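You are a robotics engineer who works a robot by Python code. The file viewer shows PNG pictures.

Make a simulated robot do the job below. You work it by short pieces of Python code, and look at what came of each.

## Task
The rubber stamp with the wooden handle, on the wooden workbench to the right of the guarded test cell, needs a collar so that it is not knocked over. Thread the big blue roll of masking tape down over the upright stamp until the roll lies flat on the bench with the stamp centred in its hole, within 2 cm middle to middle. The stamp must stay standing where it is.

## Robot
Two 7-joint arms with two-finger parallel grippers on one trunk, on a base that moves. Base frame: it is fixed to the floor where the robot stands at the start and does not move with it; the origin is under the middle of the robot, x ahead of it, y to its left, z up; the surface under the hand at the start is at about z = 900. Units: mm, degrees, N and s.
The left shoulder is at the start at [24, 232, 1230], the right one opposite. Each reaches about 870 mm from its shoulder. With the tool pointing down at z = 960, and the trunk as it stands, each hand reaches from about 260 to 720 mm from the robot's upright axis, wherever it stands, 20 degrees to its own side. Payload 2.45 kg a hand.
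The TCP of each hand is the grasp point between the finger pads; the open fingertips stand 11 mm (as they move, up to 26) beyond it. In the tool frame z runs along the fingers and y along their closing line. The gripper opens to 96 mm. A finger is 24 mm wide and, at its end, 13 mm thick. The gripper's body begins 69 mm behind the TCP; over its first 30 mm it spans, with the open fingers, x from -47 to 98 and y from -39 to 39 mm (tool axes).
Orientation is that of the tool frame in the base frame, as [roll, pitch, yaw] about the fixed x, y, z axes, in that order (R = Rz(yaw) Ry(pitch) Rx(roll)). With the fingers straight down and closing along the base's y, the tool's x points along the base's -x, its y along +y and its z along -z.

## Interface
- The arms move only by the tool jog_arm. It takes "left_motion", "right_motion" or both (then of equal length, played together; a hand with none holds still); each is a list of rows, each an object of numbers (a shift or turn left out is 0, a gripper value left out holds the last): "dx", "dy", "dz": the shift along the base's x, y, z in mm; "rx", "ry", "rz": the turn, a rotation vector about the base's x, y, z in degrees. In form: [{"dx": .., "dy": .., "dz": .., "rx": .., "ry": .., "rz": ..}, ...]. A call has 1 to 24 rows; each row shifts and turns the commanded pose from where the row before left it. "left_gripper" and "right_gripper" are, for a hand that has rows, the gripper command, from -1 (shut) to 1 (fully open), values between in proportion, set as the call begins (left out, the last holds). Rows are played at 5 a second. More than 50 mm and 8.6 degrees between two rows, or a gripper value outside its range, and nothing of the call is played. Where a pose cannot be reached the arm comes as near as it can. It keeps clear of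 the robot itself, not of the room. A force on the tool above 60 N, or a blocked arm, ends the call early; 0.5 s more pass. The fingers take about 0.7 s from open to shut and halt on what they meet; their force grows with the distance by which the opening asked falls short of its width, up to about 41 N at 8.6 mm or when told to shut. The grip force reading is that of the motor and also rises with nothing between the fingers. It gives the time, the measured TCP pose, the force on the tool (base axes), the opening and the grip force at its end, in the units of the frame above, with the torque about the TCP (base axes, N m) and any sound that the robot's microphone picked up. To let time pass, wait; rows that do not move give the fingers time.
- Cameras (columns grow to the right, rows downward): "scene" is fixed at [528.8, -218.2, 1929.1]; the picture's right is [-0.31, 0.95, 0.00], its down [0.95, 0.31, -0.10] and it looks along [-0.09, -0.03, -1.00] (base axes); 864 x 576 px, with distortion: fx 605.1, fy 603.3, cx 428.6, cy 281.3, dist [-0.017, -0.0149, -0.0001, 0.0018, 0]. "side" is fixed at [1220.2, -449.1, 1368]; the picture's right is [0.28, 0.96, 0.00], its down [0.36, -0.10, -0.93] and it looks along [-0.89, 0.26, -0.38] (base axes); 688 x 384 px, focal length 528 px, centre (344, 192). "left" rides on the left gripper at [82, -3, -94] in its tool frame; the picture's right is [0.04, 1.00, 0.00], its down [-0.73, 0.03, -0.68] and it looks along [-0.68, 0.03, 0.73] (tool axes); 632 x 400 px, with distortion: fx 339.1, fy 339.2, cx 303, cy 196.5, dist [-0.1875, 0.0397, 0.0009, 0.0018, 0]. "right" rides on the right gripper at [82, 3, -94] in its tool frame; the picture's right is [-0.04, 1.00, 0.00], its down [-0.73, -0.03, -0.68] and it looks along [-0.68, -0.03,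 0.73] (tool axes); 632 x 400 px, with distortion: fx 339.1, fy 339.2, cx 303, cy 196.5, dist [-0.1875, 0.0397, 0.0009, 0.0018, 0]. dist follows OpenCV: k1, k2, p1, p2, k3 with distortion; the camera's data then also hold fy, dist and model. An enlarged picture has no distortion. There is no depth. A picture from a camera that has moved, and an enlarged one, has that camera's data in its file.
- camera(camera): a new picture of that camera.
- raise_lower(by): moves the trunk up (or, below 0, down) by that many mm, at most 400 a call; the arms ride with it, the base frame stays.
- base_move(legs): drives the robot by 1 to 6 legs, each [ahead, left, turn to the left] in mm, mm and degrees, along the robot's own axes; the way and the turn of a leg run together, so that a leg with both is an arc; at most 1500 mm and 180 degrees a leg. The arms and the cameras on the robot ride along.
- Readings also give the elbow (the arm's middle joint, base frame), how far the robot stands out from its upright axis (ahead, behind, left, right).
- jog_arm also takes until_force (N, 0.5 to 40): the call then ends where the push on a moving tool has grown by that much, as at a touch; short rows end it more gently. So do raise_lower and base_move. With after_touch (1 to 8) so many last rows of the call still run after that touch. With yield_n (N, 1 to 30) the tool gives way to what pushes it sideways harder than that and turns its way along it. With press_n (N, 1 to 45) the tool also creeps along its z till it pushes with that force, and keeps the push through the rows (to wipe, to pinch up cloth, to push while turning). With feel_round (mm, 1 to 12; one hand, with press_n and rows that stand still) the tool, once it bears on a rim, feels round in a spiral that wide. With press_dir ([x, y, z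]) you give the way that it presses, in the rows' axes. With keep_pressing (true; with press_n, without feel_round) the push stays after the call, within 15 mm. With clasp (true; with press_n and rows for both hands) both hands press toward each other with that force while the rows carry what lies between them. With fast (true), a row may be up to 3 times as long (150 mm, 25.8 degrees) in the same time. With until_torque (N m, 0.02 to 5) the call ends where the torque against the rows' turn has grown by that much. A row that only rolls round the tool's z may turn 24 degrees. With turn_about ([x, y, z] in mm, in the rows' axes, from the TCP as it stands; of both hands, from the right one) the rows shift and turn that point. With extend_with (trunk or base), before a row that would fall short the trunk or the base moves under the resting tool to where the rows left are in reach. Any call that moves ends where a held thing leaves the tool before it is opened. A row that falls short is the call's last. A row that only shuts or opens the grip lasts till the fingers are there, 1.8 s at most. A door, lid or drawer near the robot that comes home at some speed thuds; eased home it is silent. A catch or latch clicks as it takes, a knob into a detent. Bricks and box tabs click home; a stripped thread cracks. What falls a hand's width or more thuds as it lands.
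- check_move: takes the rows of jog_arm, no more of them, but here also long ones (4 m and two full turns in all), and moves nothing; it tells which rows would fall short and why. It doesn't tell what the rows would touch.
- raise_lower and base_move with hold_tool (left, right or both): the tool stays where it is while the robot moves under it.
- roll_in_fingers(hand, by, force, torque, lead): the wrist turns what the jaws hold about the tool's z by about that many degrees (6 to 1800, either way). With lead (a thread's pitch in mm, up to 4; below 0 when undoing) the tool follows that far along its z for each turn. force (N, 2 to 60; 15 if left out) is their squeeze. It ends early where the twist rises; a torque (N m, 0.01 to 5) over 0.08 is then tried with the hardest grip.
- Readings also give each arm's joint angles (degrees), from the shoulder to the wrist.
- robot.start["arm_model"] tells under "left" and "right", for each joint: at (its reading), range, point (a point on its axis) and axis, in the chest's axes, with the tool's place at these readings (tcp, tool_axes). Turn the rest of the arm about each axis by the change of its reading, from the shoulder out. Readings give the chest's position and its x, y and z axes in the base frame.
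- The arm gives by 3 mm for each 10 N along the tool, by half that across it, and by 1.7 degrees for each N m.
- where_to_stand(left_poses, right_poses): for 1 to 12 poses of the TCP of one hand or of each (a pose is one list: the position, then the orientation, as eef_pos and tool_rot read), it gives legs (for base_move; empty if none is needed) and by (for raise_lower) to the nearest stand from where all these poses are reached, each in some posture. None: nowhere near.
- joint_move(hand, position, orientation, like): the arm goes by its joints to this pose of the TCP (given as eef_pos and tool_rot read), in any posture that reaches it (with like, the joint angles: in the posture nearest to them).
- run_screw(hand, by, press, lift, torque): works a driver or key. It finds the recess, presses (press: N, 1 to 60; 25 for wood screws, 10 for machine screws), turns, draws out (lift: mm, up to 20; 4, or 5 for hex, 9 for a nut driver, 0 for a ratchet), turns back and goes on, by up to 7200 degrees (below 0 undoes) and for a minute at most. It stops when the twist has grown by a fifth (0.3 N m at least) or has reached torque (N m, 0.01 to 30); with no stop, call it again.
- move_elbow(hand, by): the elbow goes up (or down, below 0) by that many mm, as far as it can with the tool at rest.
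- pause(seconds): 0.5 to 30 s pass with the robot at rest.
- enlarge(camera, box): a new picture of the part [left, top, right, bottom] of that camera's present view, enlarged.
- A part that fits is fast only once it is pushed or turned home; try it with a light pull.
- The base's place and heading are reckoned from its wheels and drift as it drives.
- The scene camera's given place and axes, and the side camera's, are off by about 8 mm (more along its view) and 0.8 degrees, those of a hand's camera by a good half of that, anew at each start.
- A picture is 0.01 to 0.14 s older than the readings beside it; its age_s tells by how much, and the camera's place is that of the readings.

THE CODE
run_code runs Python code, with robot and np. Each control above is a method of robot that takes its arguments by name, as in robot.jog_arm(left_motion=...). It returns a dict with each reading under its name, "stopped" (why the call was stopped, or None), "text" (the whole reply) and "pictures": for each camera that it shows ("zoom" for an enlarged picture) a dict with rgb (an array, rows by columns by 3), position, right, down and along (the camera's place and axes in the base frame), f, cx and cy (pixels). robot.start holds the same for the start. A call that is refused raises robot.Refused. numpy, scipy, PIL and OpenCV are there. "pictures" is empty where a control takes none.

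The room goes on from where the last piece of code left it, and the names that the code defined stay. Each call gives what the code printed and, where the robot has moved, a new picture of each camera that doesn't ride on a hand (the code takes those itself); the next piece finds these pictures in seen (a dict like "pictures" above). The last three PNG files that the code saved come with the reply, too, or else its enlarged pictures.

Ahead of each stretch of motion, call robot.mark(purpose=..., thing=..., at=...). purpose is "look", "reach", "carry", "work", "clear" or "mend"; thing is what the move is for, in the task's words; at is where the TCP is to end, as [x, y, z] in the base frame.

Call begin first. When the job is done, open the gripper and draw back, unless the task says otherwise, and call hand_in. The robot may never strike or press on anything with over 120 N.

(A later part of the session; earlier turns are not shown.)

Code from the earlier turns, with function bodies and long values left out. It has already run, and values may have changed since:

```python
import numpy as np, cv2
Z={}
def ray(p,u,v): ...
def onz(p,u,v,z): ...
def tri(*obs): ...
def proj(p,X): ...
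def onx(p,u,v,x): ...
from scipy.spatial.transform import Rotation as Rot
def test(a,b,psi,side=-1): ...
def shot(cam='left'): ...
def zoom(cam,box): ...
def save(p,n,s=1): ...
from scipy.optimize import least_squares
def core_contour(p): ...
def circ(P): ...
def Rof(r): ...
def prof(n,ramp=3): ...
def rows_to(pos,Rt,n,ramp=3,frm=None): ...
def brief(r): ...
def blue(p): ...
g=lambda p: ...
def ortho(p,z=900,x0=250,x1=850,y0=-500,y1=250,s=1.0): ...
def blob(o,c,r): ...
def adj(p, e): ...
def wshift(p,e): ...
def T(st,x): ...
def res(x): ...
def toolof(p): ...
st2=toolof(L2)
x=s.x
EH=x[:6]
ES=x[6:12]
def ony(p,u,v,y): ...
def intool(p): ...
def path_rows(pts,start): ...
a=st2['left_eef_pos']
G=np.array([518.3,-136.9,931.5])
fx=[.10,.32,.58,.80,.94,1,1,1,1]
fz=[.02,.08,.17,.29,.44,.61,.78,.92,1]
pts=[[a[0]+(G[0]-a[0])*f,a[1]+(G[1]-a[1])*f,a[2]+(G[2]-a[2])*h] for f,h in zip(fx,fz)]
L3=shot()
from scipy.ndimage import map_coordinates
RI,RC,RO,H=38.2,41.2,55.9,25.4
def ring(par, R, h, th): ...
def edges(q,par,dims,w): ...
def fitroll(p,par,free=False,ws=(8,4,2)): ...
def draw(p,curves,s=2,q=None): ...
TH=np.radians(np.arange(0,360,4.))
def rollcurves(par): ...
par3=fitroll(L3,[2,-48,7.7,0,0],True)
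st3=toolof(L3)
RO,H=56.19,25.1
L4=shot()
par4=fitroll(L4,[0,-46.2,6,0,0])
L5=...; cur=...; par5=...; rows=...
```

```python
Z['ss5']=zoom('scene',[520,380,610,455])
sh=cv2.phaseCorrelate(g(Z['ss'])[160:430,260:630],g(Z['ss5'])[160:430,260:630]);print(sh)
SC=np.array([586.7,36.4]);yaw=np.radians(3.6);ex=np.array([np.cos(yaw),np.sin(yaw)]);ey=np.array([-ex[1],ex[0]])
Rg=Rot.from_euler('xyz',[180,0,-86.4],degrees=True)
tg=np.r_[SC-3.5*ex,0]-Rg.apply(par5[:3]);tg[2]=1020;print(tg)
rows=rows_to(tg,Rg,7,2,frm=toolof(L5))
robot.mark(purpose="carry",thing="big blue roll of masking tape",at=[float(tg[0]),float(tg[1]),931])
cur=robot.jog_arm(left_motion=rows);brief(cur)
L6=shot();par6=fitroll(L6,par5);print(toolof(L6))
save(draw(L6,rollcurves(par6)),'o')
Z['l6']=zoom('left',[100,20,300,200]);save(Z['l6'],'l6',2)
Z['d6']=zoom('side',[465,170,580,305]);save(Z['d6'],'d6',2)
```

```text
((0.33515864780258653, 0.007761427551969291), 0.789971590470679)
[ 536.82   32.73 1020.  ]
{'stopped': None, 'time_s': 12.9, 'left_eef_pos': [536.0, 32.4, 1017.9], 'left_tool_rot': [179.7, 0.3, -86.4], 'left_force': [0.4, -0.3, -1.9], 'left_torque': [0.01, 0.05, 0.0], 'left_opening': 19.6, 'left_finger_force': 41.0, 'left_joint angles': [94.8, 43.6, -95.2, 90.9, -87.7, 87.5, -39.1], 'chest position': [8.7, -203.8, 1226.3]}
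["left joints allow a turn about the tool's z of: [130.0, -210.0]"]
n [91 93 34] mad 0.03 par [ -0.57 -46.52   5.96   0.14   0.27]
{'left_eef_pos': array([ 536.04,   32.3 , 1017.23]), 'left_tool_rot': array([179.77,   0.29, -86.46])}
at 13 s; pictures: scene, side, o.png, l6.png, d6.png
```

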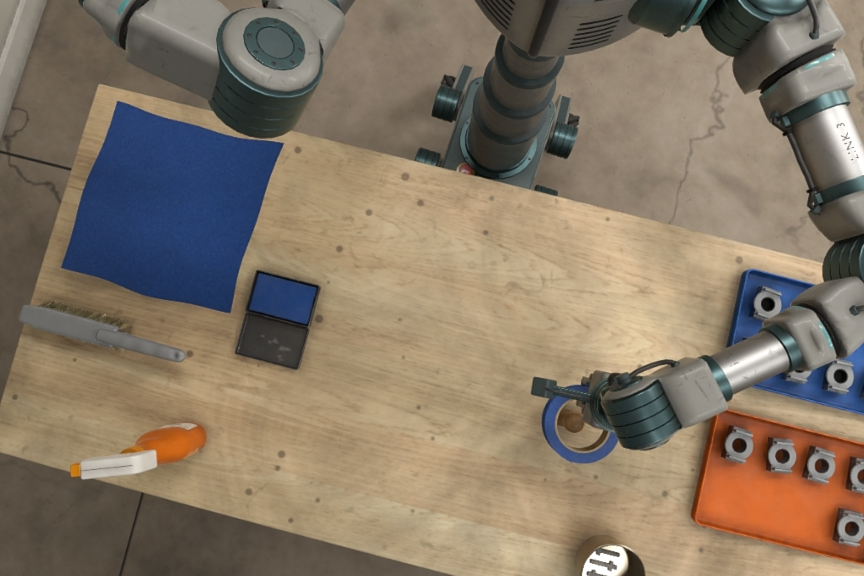

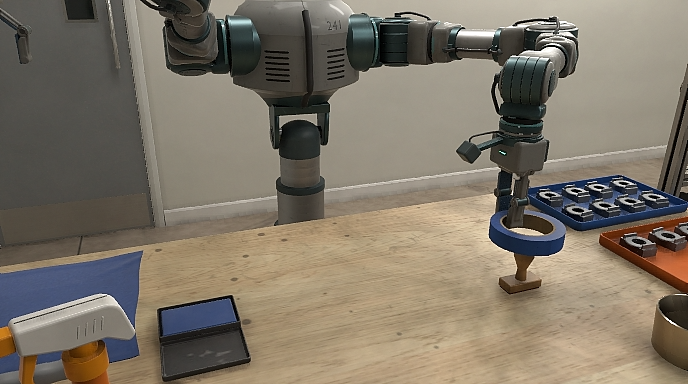

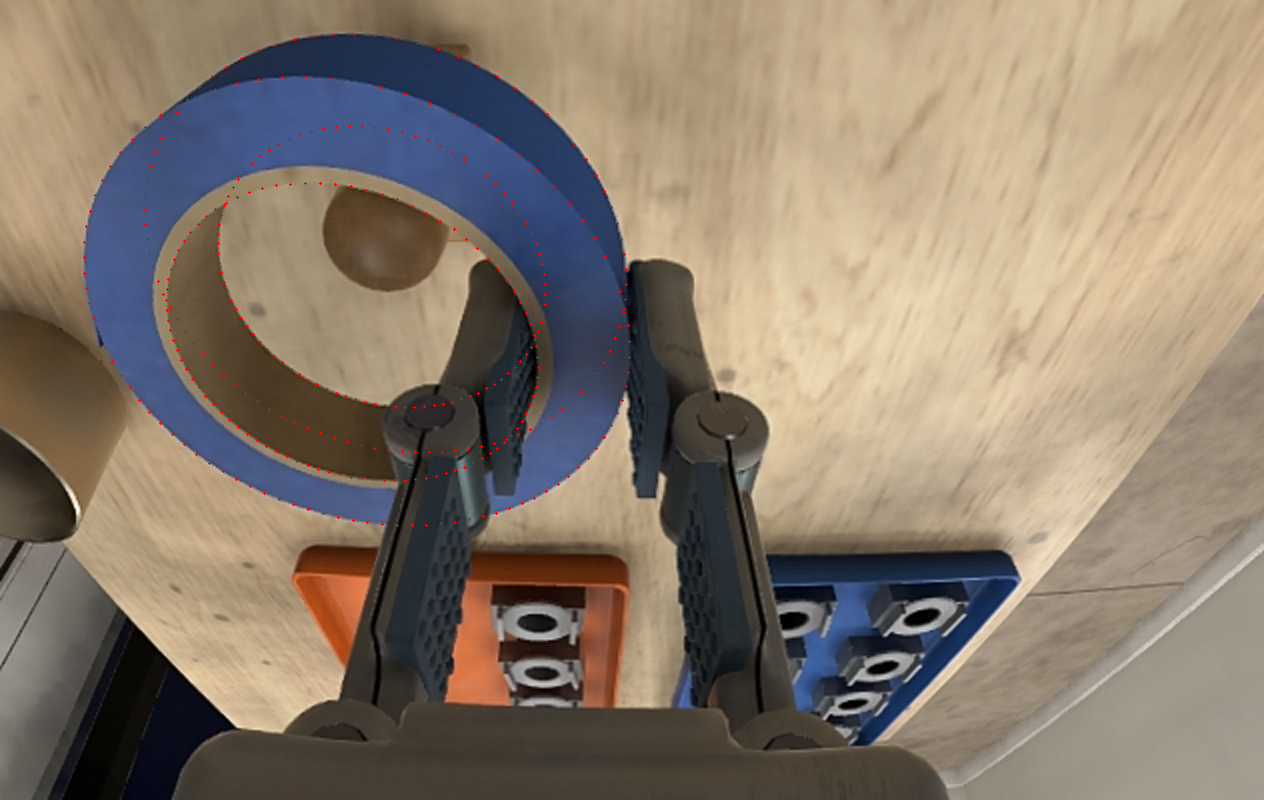

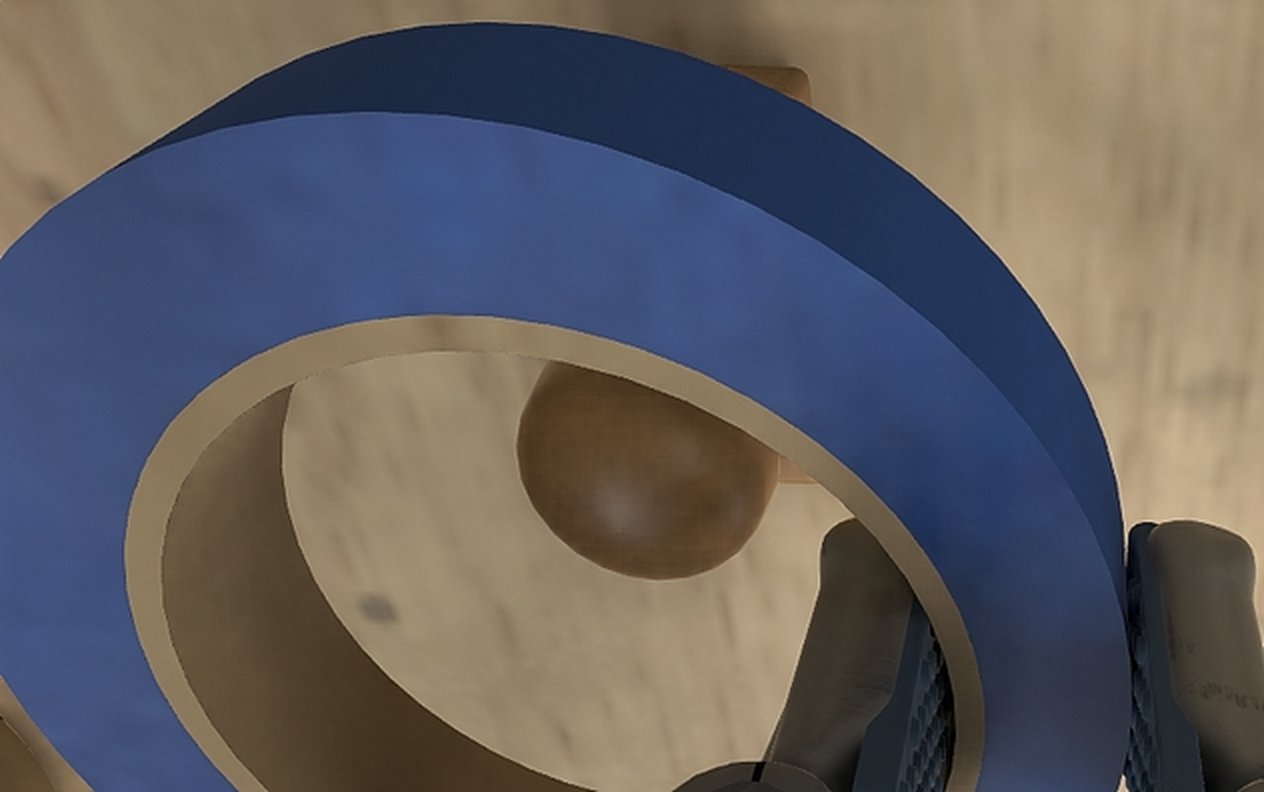

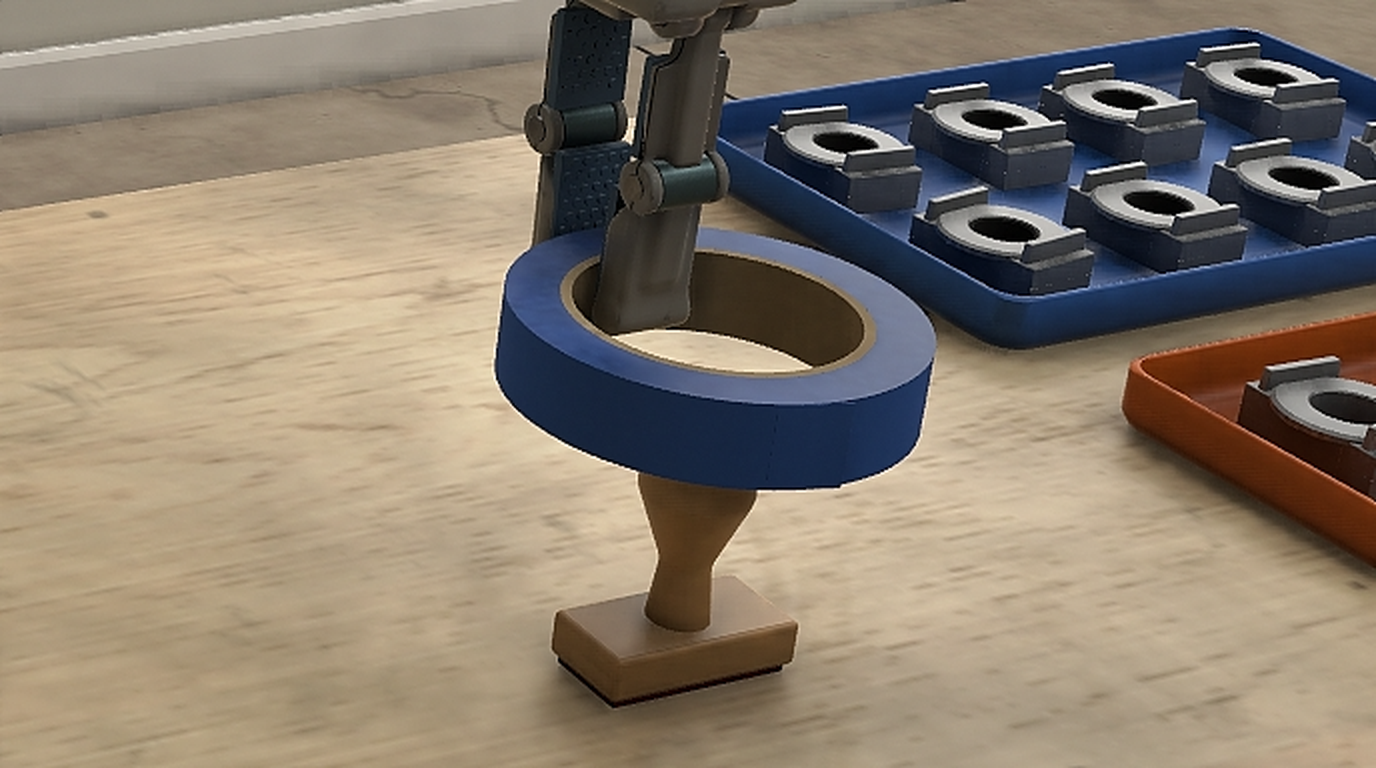

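```python
def stampcurves(c,zt=899.6):
    out=[]
    def W(a,b,z): return np.r_[c+a*ex+b*ey,zt+z]
    for z,hx,hy in [(3,15,30.6),(17,15,30.6)]:
        cs=[W(-hx,-hy,z),W(hx,-hy,z),W(hx,hy,z),W(-hx,hy,z),W(-hx,-hy,z)]
        out.append((np.vstack([np.linspace(cs[i],cs[i+1],20) for i in range(4)]),(0,255,0)))
    for z,r in [(33.5,7.2),(53,14.3),(59,15.8),(65,16),(71,12.5),(75,5)]:
        out.append((np.array([W(r*np.cos(t),r*np.sin(t),z) for t in TH[::2]]),(255,255,0)))
    return out
a=draw(Z['l6'],stampcurves(SC),2,adj(Z['l6'],EH));save(a,'a')
b=draw(Z['ls2'],stampcurves(SC),1,adj(Z['ls2'],EH));c=draw(Z['ls'],stampcurves(SC),1,wshift(adj(Z['ls'],EH),x[12:15]))
save(np.hstack([b,c]),'b')
st6=toolof(L6);print('roll bottom centre',T(st6,par6[:3]+[0,0,H]))
p=adj(Z['l6'],EH)
print('near lower corner',onz(p,809/2,67/2,902.6),'far top edge',onz(p,795/2,484/2,916.6))
# side camera: relative position across its view
print('side: stamp',onz(Z['d6'],(552+799)/4,(612+619)/4,907.3))
Z['s6']=zoom('scene',[525,375,635,475])
q=adj(Z['s6'],ES)
save(draw(Z['s6'],stampcurves(SC)+[(T(st6,C),col) for C,col in rollcurves(par6)],1,q),'c')
```

```text
roll bottom centre [582.31  35.88 985.99]
near lower corner [573.56   3.66 902.6 ] far top edge [576.52  65.15 916.6 ]
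side: stamp [579.07  37.94 907.3 ]
at 13 s; pictures: a.png, b.png, c.png
```

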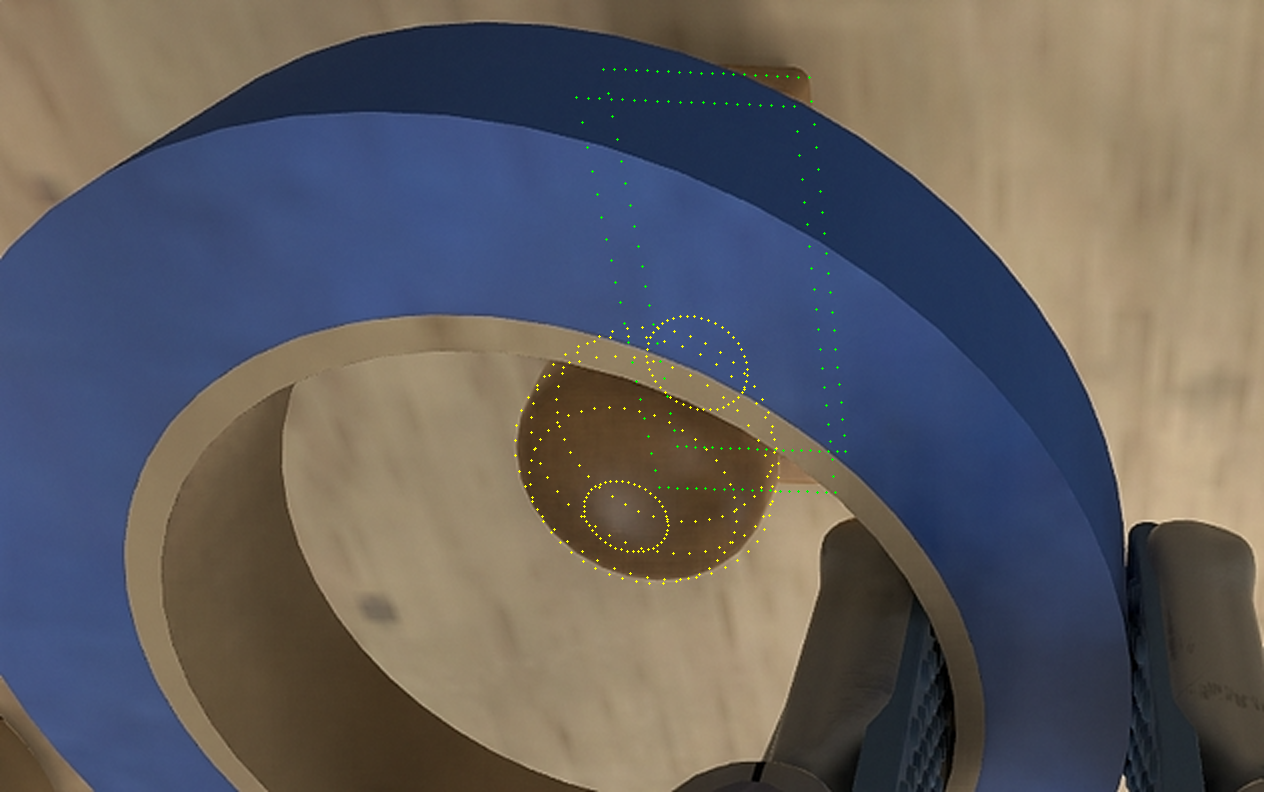

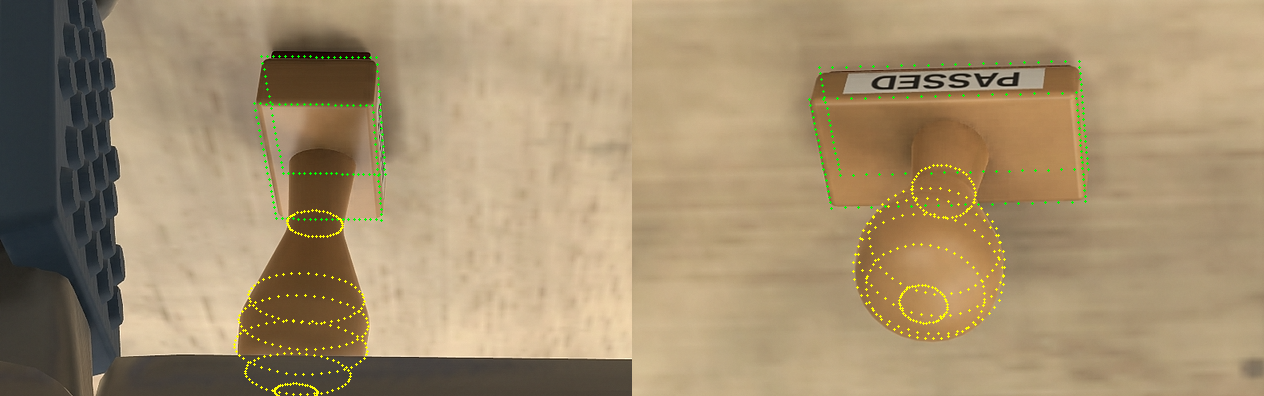

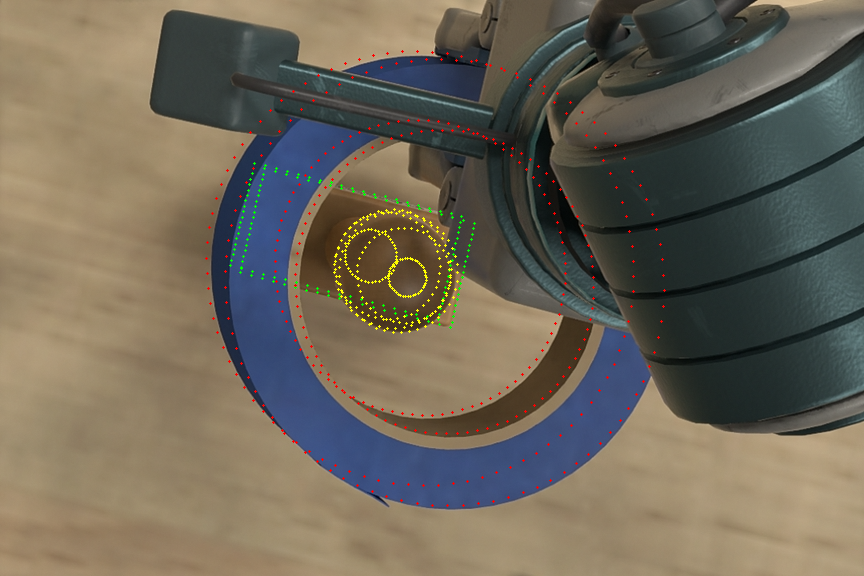

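```python
a=st6['left_eef_pos']
rows=rows_to([a[0]+0.7,a[1]-0.9,955],Rot.from_euler('xyz',[180,0.25,-86.45],degrees=True),6,2,frm=st6)
cur=robot.jog_arm(left_motion=rows);brief(cur)
L7=shot();par7=fitroll(L7,par6);st7=toolof(L7);print(st7);print('roll bottom centre',T(st7,par7[:3]+[0,0,H]))
Z['l7']=zoom('left',[60,60,300,290]);save(draw(Z['l7'],stampcurves(SC),2,adj(Z['l7'],EH)),'a')
Z['d7']=zoom('side',[465,200,580,305]);save(Z['d7'],'d7',2)
Z['s7']=zoom('scene',[520,375,620,465])
save(draw(Z['s7'],stampcurves(SC)+[(T(st7,C),col) for C,col in rollcurves(par7)],1,adj(Z['s7'],ES)),'c')
```

```text
{'stopped': None, 'time_s': 14.5, 'left_eef_pos': [536.8, 30.7, 956.4], 'left_tool_rot': [-179.7, -0.1, -86.4], 'left_force': [-0.3, 0.1, -0.3], 'left_torque': [0.02, 0.09, 0.01], 'left_opening': 19.6, 'left_finger_force': 41.2, 'left_joint angles': [89.0, 43.1, -96.8, 90.0, -92.0, 81.2, -39.1], 'chest position': [8.7, -203.8, 1226.3]}
["left joints allow a turn about the tool's z of: [130.0, -210.0]"]
n [84 92 33] mad 0.02 par [ -0.57 -46.52   5.96   0.1    0.26]
{'left_eef_pos': array([537.66,  30.22, 955.45]), 'left_tool_rot': array([-179.73,   -0.1 ,  -86.5 ])}
roll bottom centre [584.2   33.59 924.62]
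at 15 s; pictures: scene, side, a.png, d7.png, c.png
```

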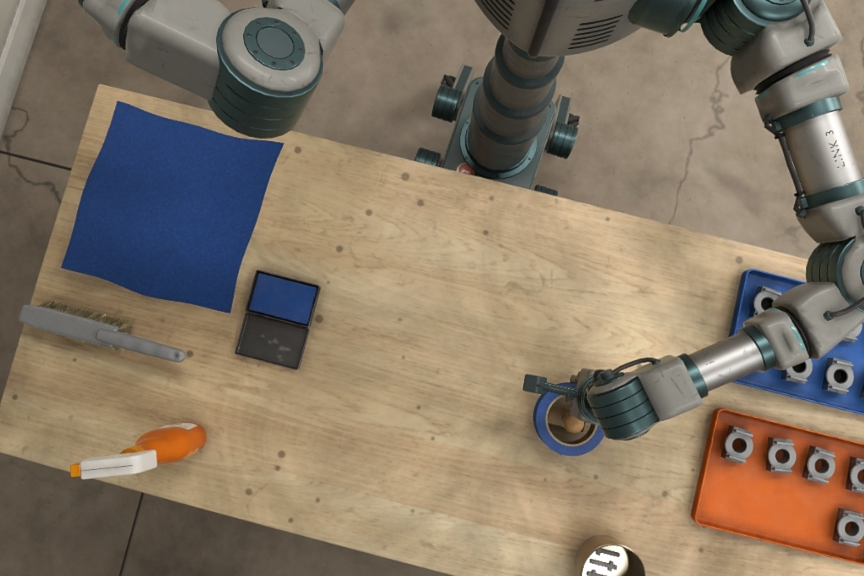

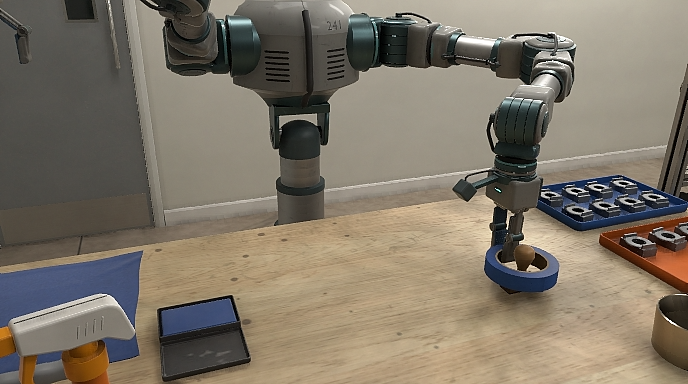

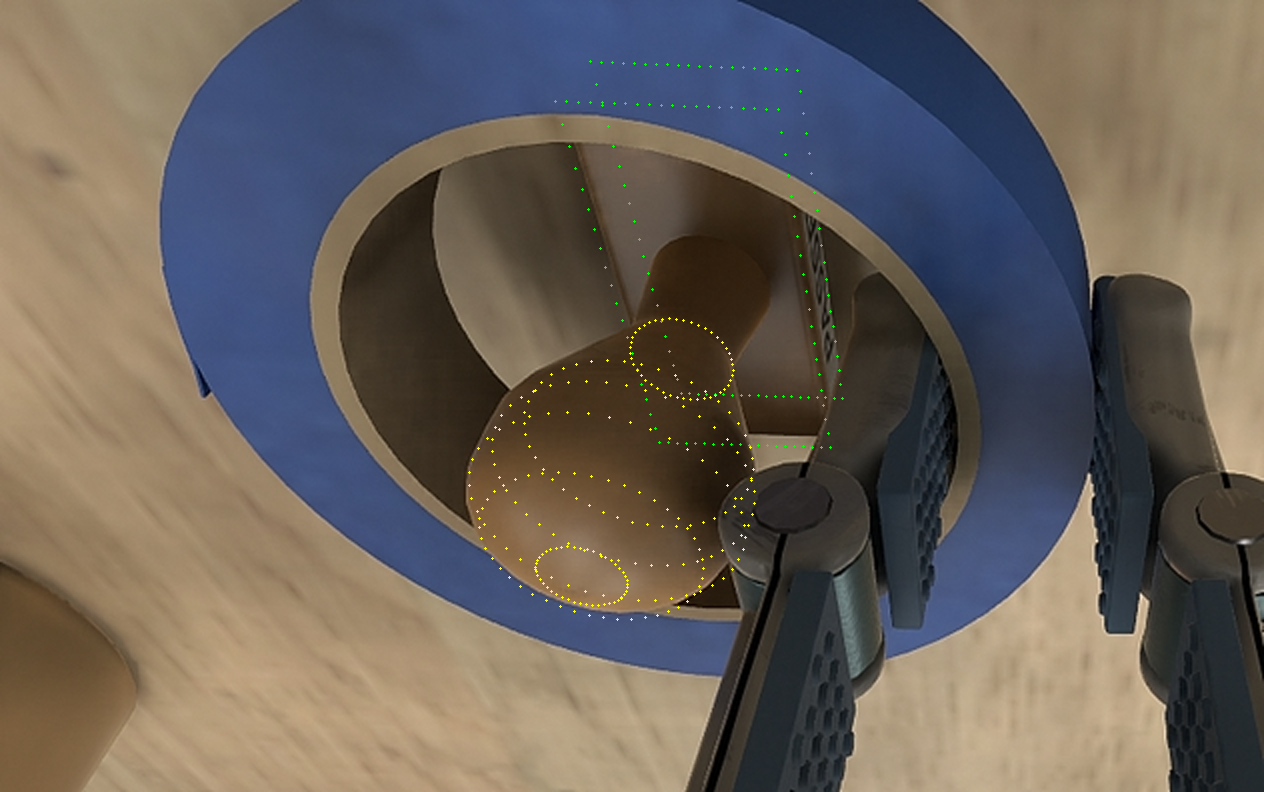

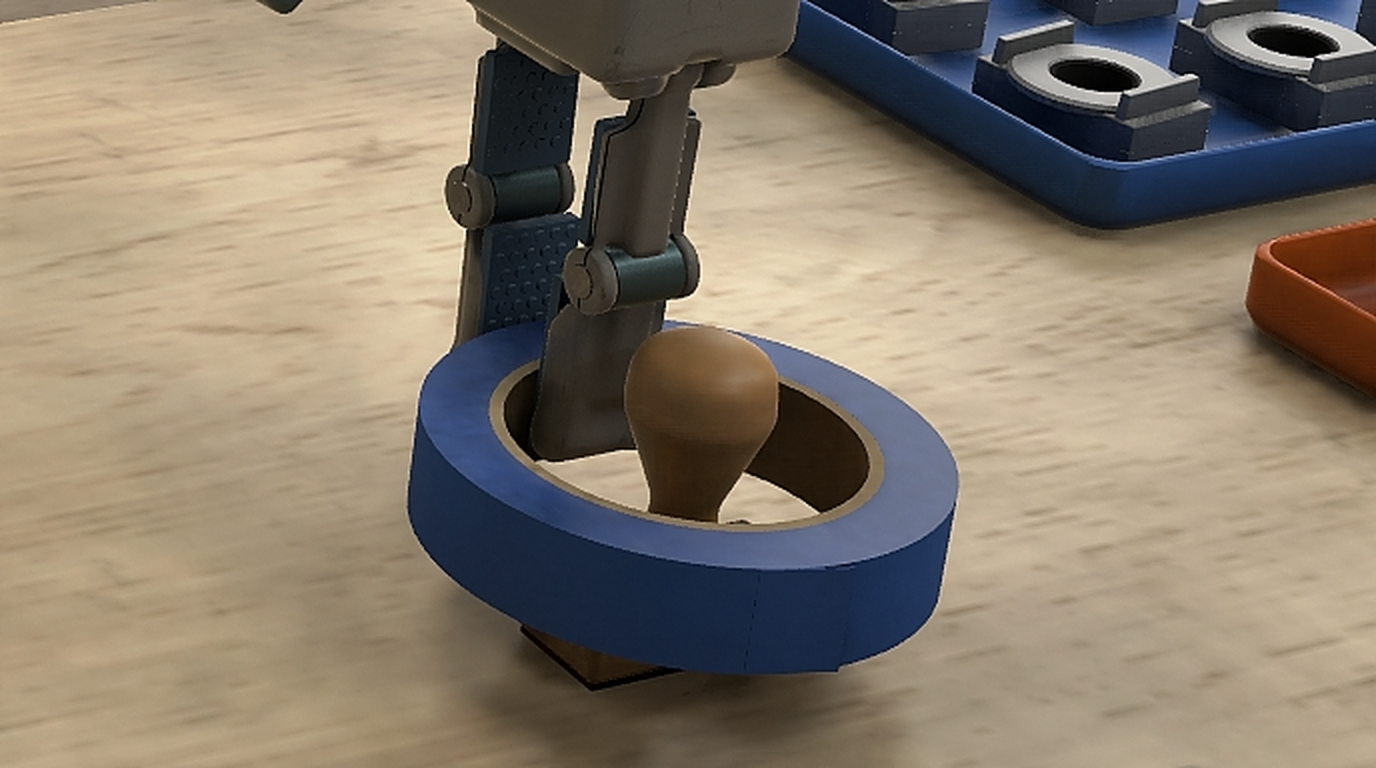

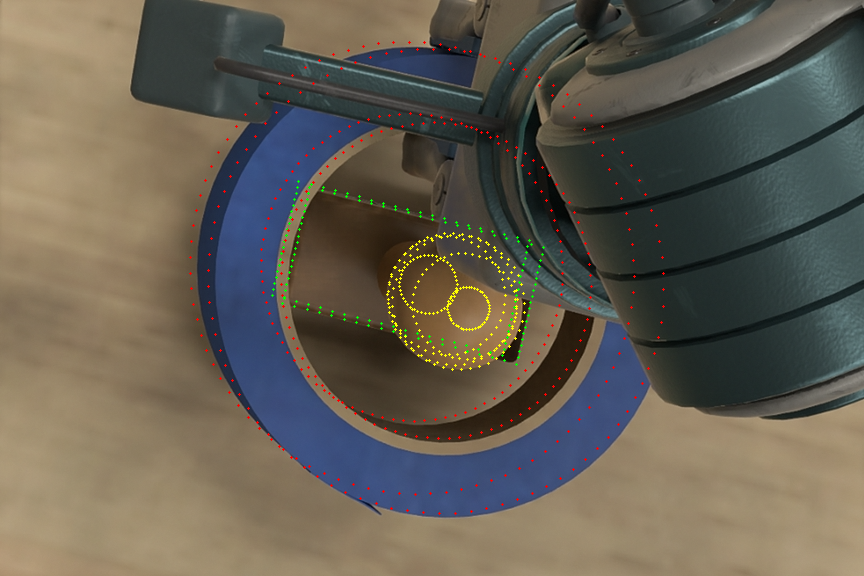

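```python
rows=[dict(dx=-0.9,dy=0.5,dz=-3),dict(dx=-0.7,dy=0.4,dz=-4),dict(dz=-4.5),dict(dz=-4.5),dict(dz=-4),dict(dz=-3),dict(dz=-2),dict(dz=-1.5)]
cur=robot.jog_arm(left_motion=rows,until_force=3);brief(cur)
L8=shot();par8=fitroll(L8,par7);st8=toolof(L8);print(st8);print('roll bottom centre',T(st8,par8[:3]+[0,0,H]))
Z['l8']=zoom('left',[60,80,300,330]);save(draw(Z['l8'],stampcurves(SC),2,adj(Z['l8'],EH)),'a')
Z['d8']=zoom('side',[465,200,580,305]);save(Z['d8'],'d8',2)
Z['s8']=zoom('scene',[520,375,620,465])
save(draw(Z['s8'],stampcurves(SC)+[(T(st8,C),col) for C,col in rollcurves(par8)],1,adj(Z['s8'],ES)),'c')
```

```text
{'stopped': "stopped in row 8 (left hand): the force on the tool changed by as much as was asked; the commanded pose now lies on the row's line, as far along as the tool got", 'time_s': 16.9, 'left_eef_pos': [534.5, 32.0, 932.0], 'left_tool_rot': [-179.7, -0.1, -86.4], 'left_force': [-0.3, -0.3, -1.2], 'left_torque': [-0.05, 0.04, 0.01], 'left_opening': 19.6, 'left_finger_force': 41.1, 'left_joint angles': [86.6, 43.0, -97.5, 89.7, -93.7, 79.0, -39.0], 'chest position': [8.5, -203.8, 1226.3]}
["left joints allow a turn about the tool's z of: [130.0, -210.0]", "stopped in row 8 (left hand): the force on the tool changed by as much as was asked; the commanded pose now lies on the row's line, as far along as the tool got"]
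n [64 77 28] mad 0.02 par [ -0.58 -46.5    5.97   0.12   0.23]
{'left_eef_pos': array([534.42,  32.18, 931.42]), 'left_tool_rot': array([-179.8 ,   -0.12,  -86.56])}
roll bottom centre [580.92  35.49 900.51]
at 17 s; pictures: scene, side, a.png, d8.png, c.png
```

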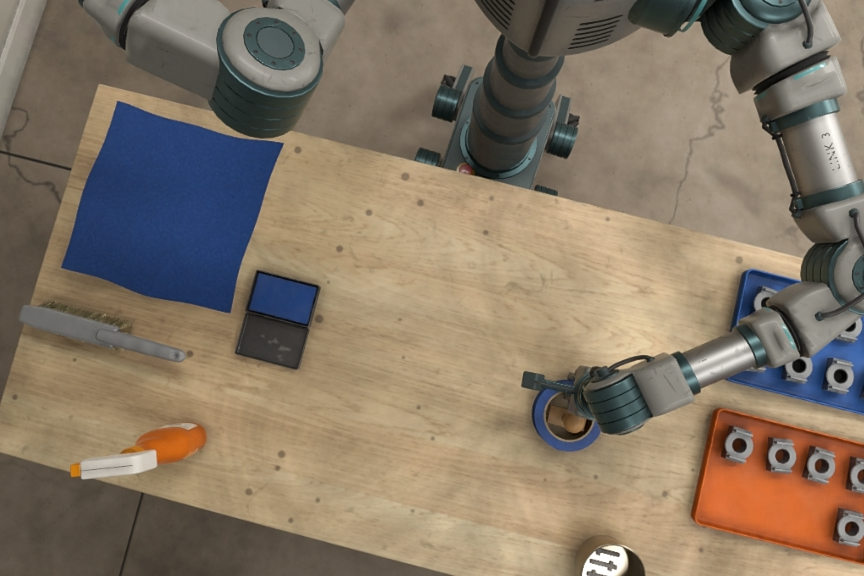

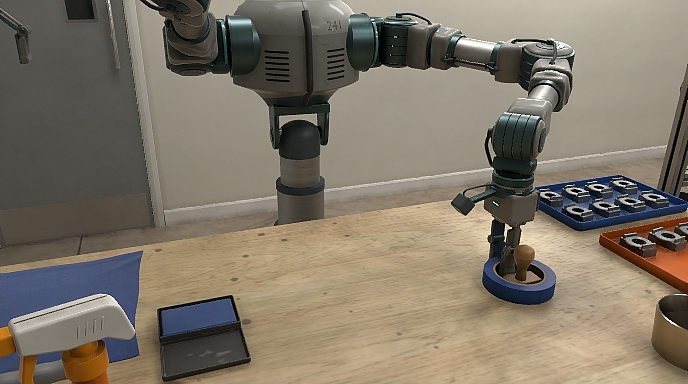

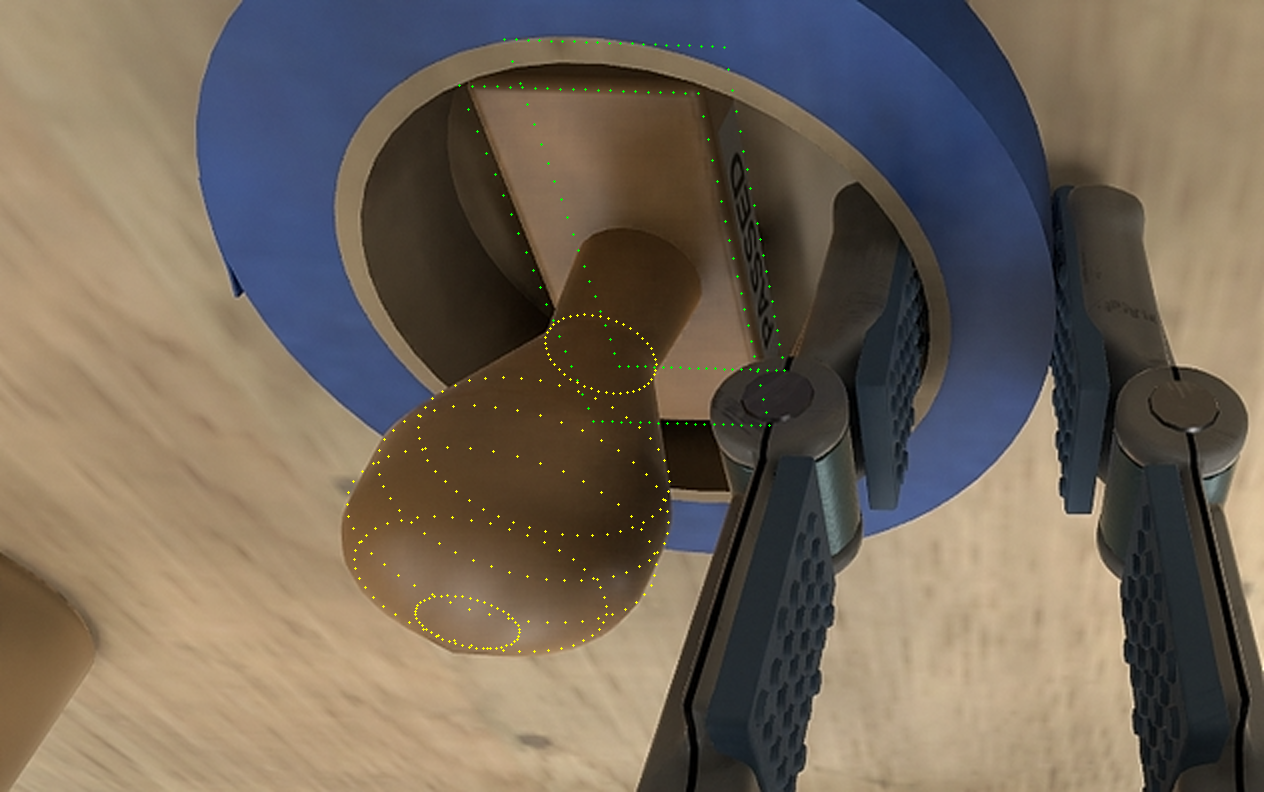

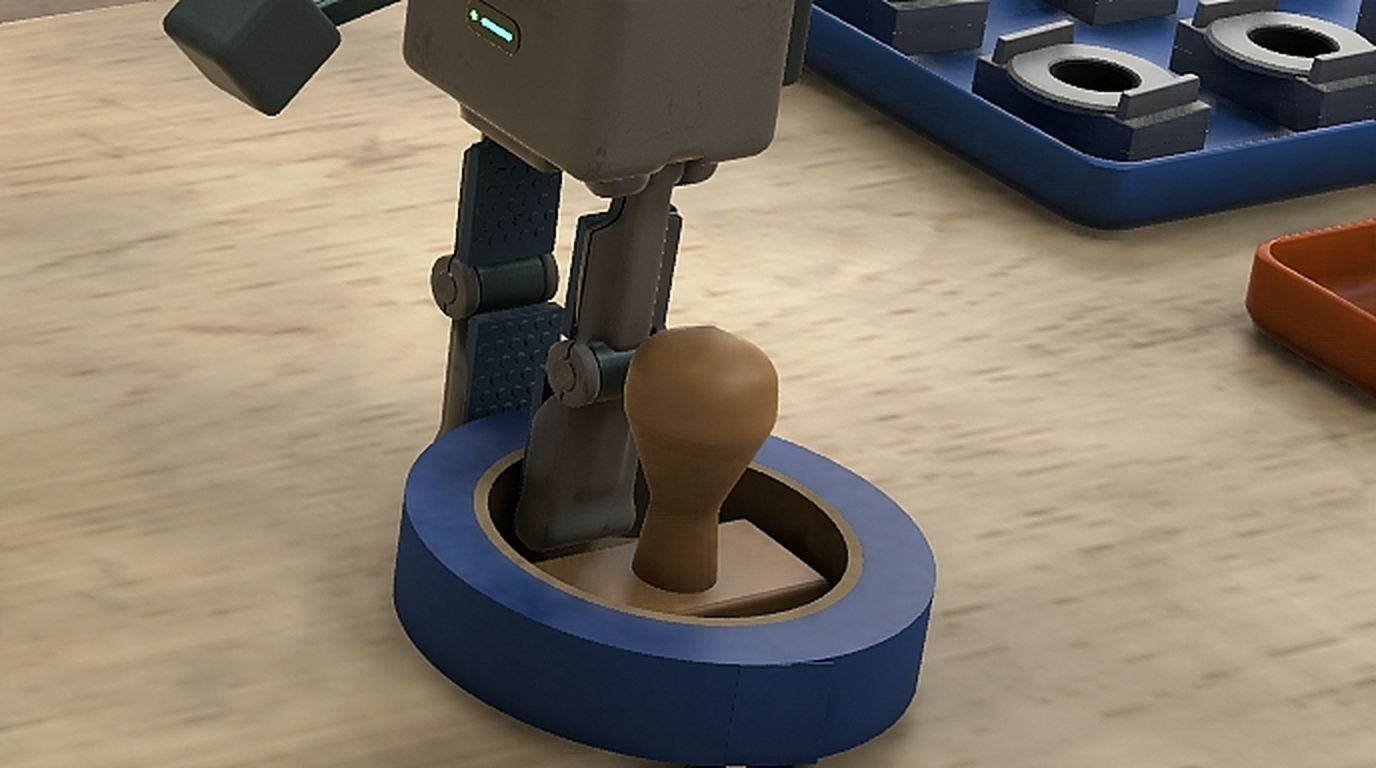

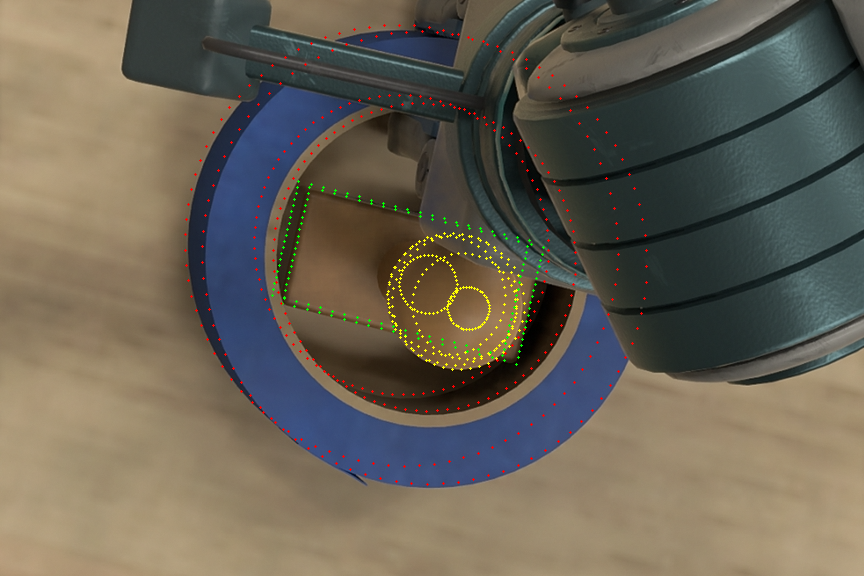

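```python
robot.mark(purpose="clear",thing="big blue roll of masking tape",at=[490,32,1120])
cur=robot.jog_arm(left_motion=[{},{}],left_gripper=-0.5);brief(cur)
L9=shot();par9=fitroll(L9,par8);st9=toolof(L9);print(st9)
Z['l9']=zoom('left',[60,80,300,330]);save(Z['l9'],'a',2)
```

```text
{'stopped': None, 'time_s': 17.6, 'left_eef_pos': [534.6, 32.1, 932.0], 'left_tool_rot': [-179.8, -0.1, -86.4], 'left_force': [-0.3, 0.1, 0.1], 'left_torque': [0.01, 0.01, 0.05], 'left_opening': 23.5, 'left_finger_force': 0.1, 'left_joint angles': [86.6, 43.0, -97.5, 89.6, -93.6, 79.0, -39.1], 'chest position': [8.5, -203.8, 1226.3]}
["left joints allow a turn about the tool's z of: [130.0, -210.0]"]
n [72 81 28] mad 0.02 par [ -0.46 -46.59   6.39  -0.09  -0.08]
{'left_eef_pos': array([534.63,  32.27, 931.42]), 'left_tool_rot': array([-179.86,   -0.12,  -86.56])}
at 18 s; pictures: scene, side, a.png
```

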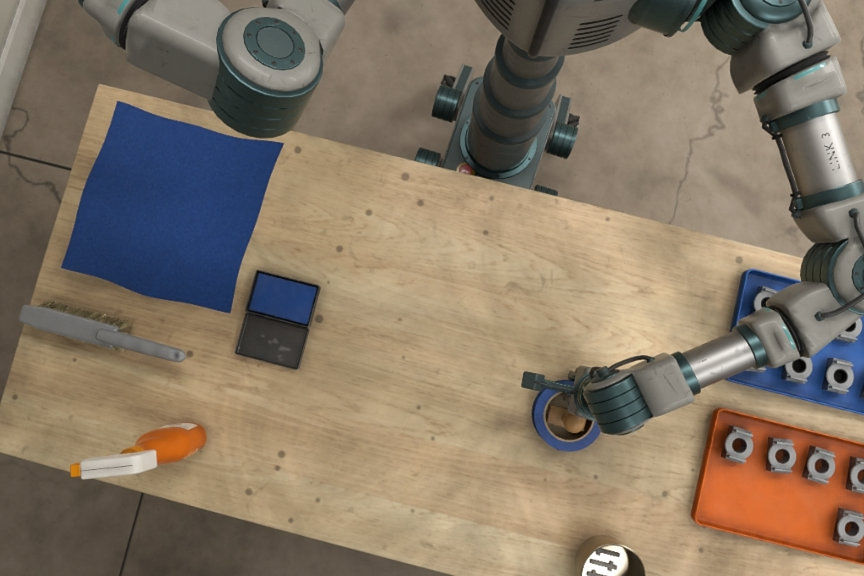

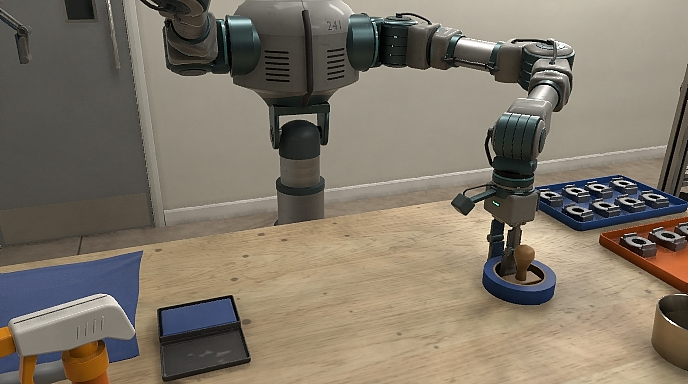

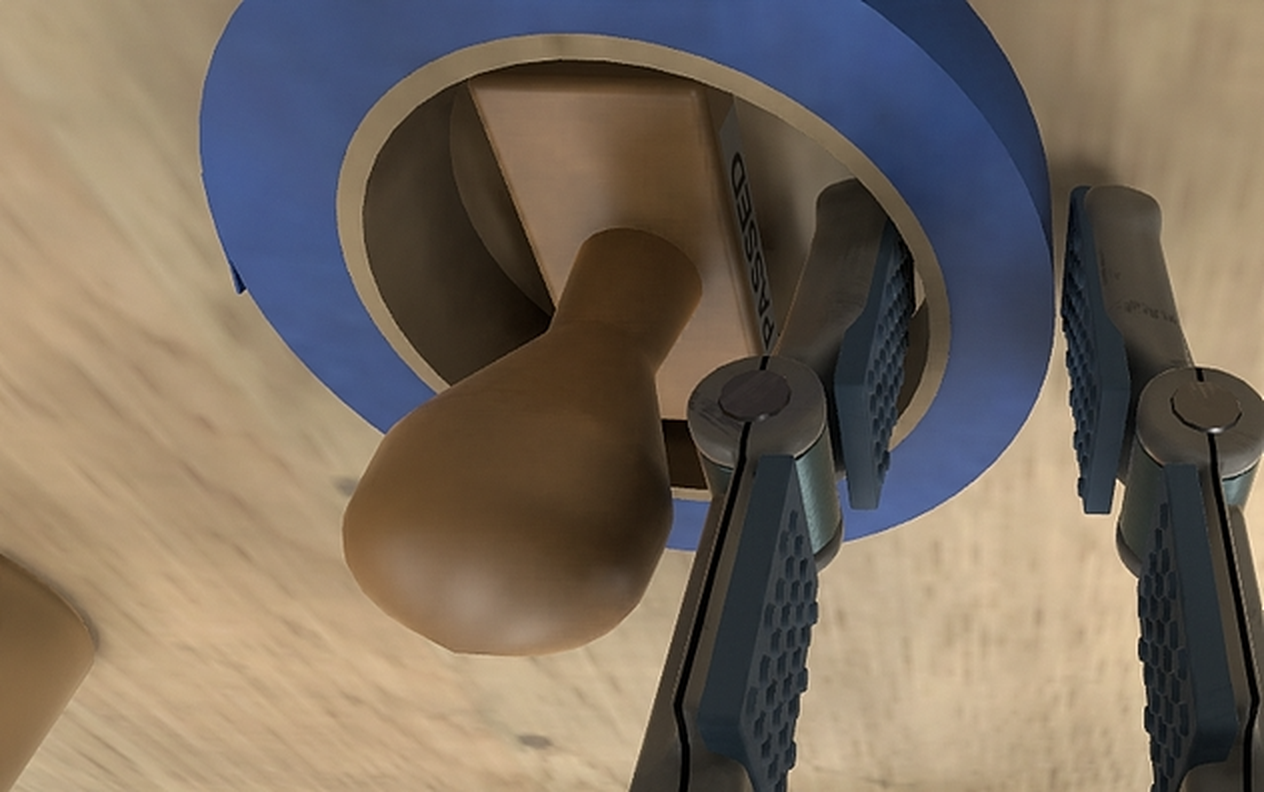

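```python
robot.mark(purpose="clear",thing="big blue roll of masking tape",at=[460,32,1110])
rows=[dict(dz=3),dict(dz=6),dict(dz=9),dict(dz=12),dict(dx=-2,dz=17),dict(dx=-6,dz=20),dict(dx=-9,dz=20)]
cur=robot.jog_arm(left_motion=rows);brief(cur)
if cur['stopped'] is None and cur['left_eef_pos'][2]>1012:
    L10=shot();save(L10,'a')
    st10=toolof(L10);c0=T(st9,par9[:3])
    par10=fitroll(L10,np.r_[Rof(st10).inv().apply(c0-st10['left_eef_pos']),0,0]);c1=T(st10,par10[:3]);print(c0,c1)
    if np.linalg.norm(c1-c0)<8:
        cur=robot.jog_arm(left_motion=[dict(dx=a,dz=b) for a,b in [(-11,21),(-15,25),(-15,22),(-11,15),(-6,8)]],left_gripper=1);brief(cur)
Z['s11']=zoom('scene',[520,370,620,465]);save(draw(Z['s11'],stampcurves(SC),1,adj(Z['s11'],ES)),'b')
Z['d11']=zoom('side',[465,225,580,315]);save(Z['d11'],'c',2)
```

```text
{'stopped': None, 'time_s': 19.6, 'left_eef_pos': [518.5, 32.3, 1018.2], 'left_tool_rot': [-179.7, -0.1, -86.4], 'left_force': [0.8, 0.1, -0.3], 'left_torque': [-0.01, -0.03, 0.01], 'left_opening': 23.5, 'left_finger_force': 0.1, 'left_joint angles': [93.8, 46.2, -93.5, 96.0, -88.7, 87.8, -36.6], 'chest position': [8.7, -203.8, 1226.3]}
["left joints allow a turn about the tool's z of: [130.0, -210.0]"]
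n [94 77 16] mad 0.03 par [  0.67 -62.66  93.22  -0.11  -0.02]
[581.12  35.52 925.14] [582.92  35.43 924.77]
{'stopped': None, 'time_s': 21.0, 'left_eef_pos': [460.0, 32.2, 1107.8], 'left_tool_rot': [-179.4, -0.1, -86.5], 'left_force': [0.7, -0.8, -0.4], 'left_torque': [-0.02, -0.04, 0.01], 'left_opening': 96.0, 'left_finger_force': 0.1, 'left_joint angles': [103.1, 51.8, -89.9, 108.1, -80.7, 96.2, -29.4], 'chest position': [8.0, -200.7, 1225.5]}
["left joints allow a turn about the tool's z of: [140.0, -200.0]"]
at 21 s; pictures: scene, side, a.png, b.png, c.png
```

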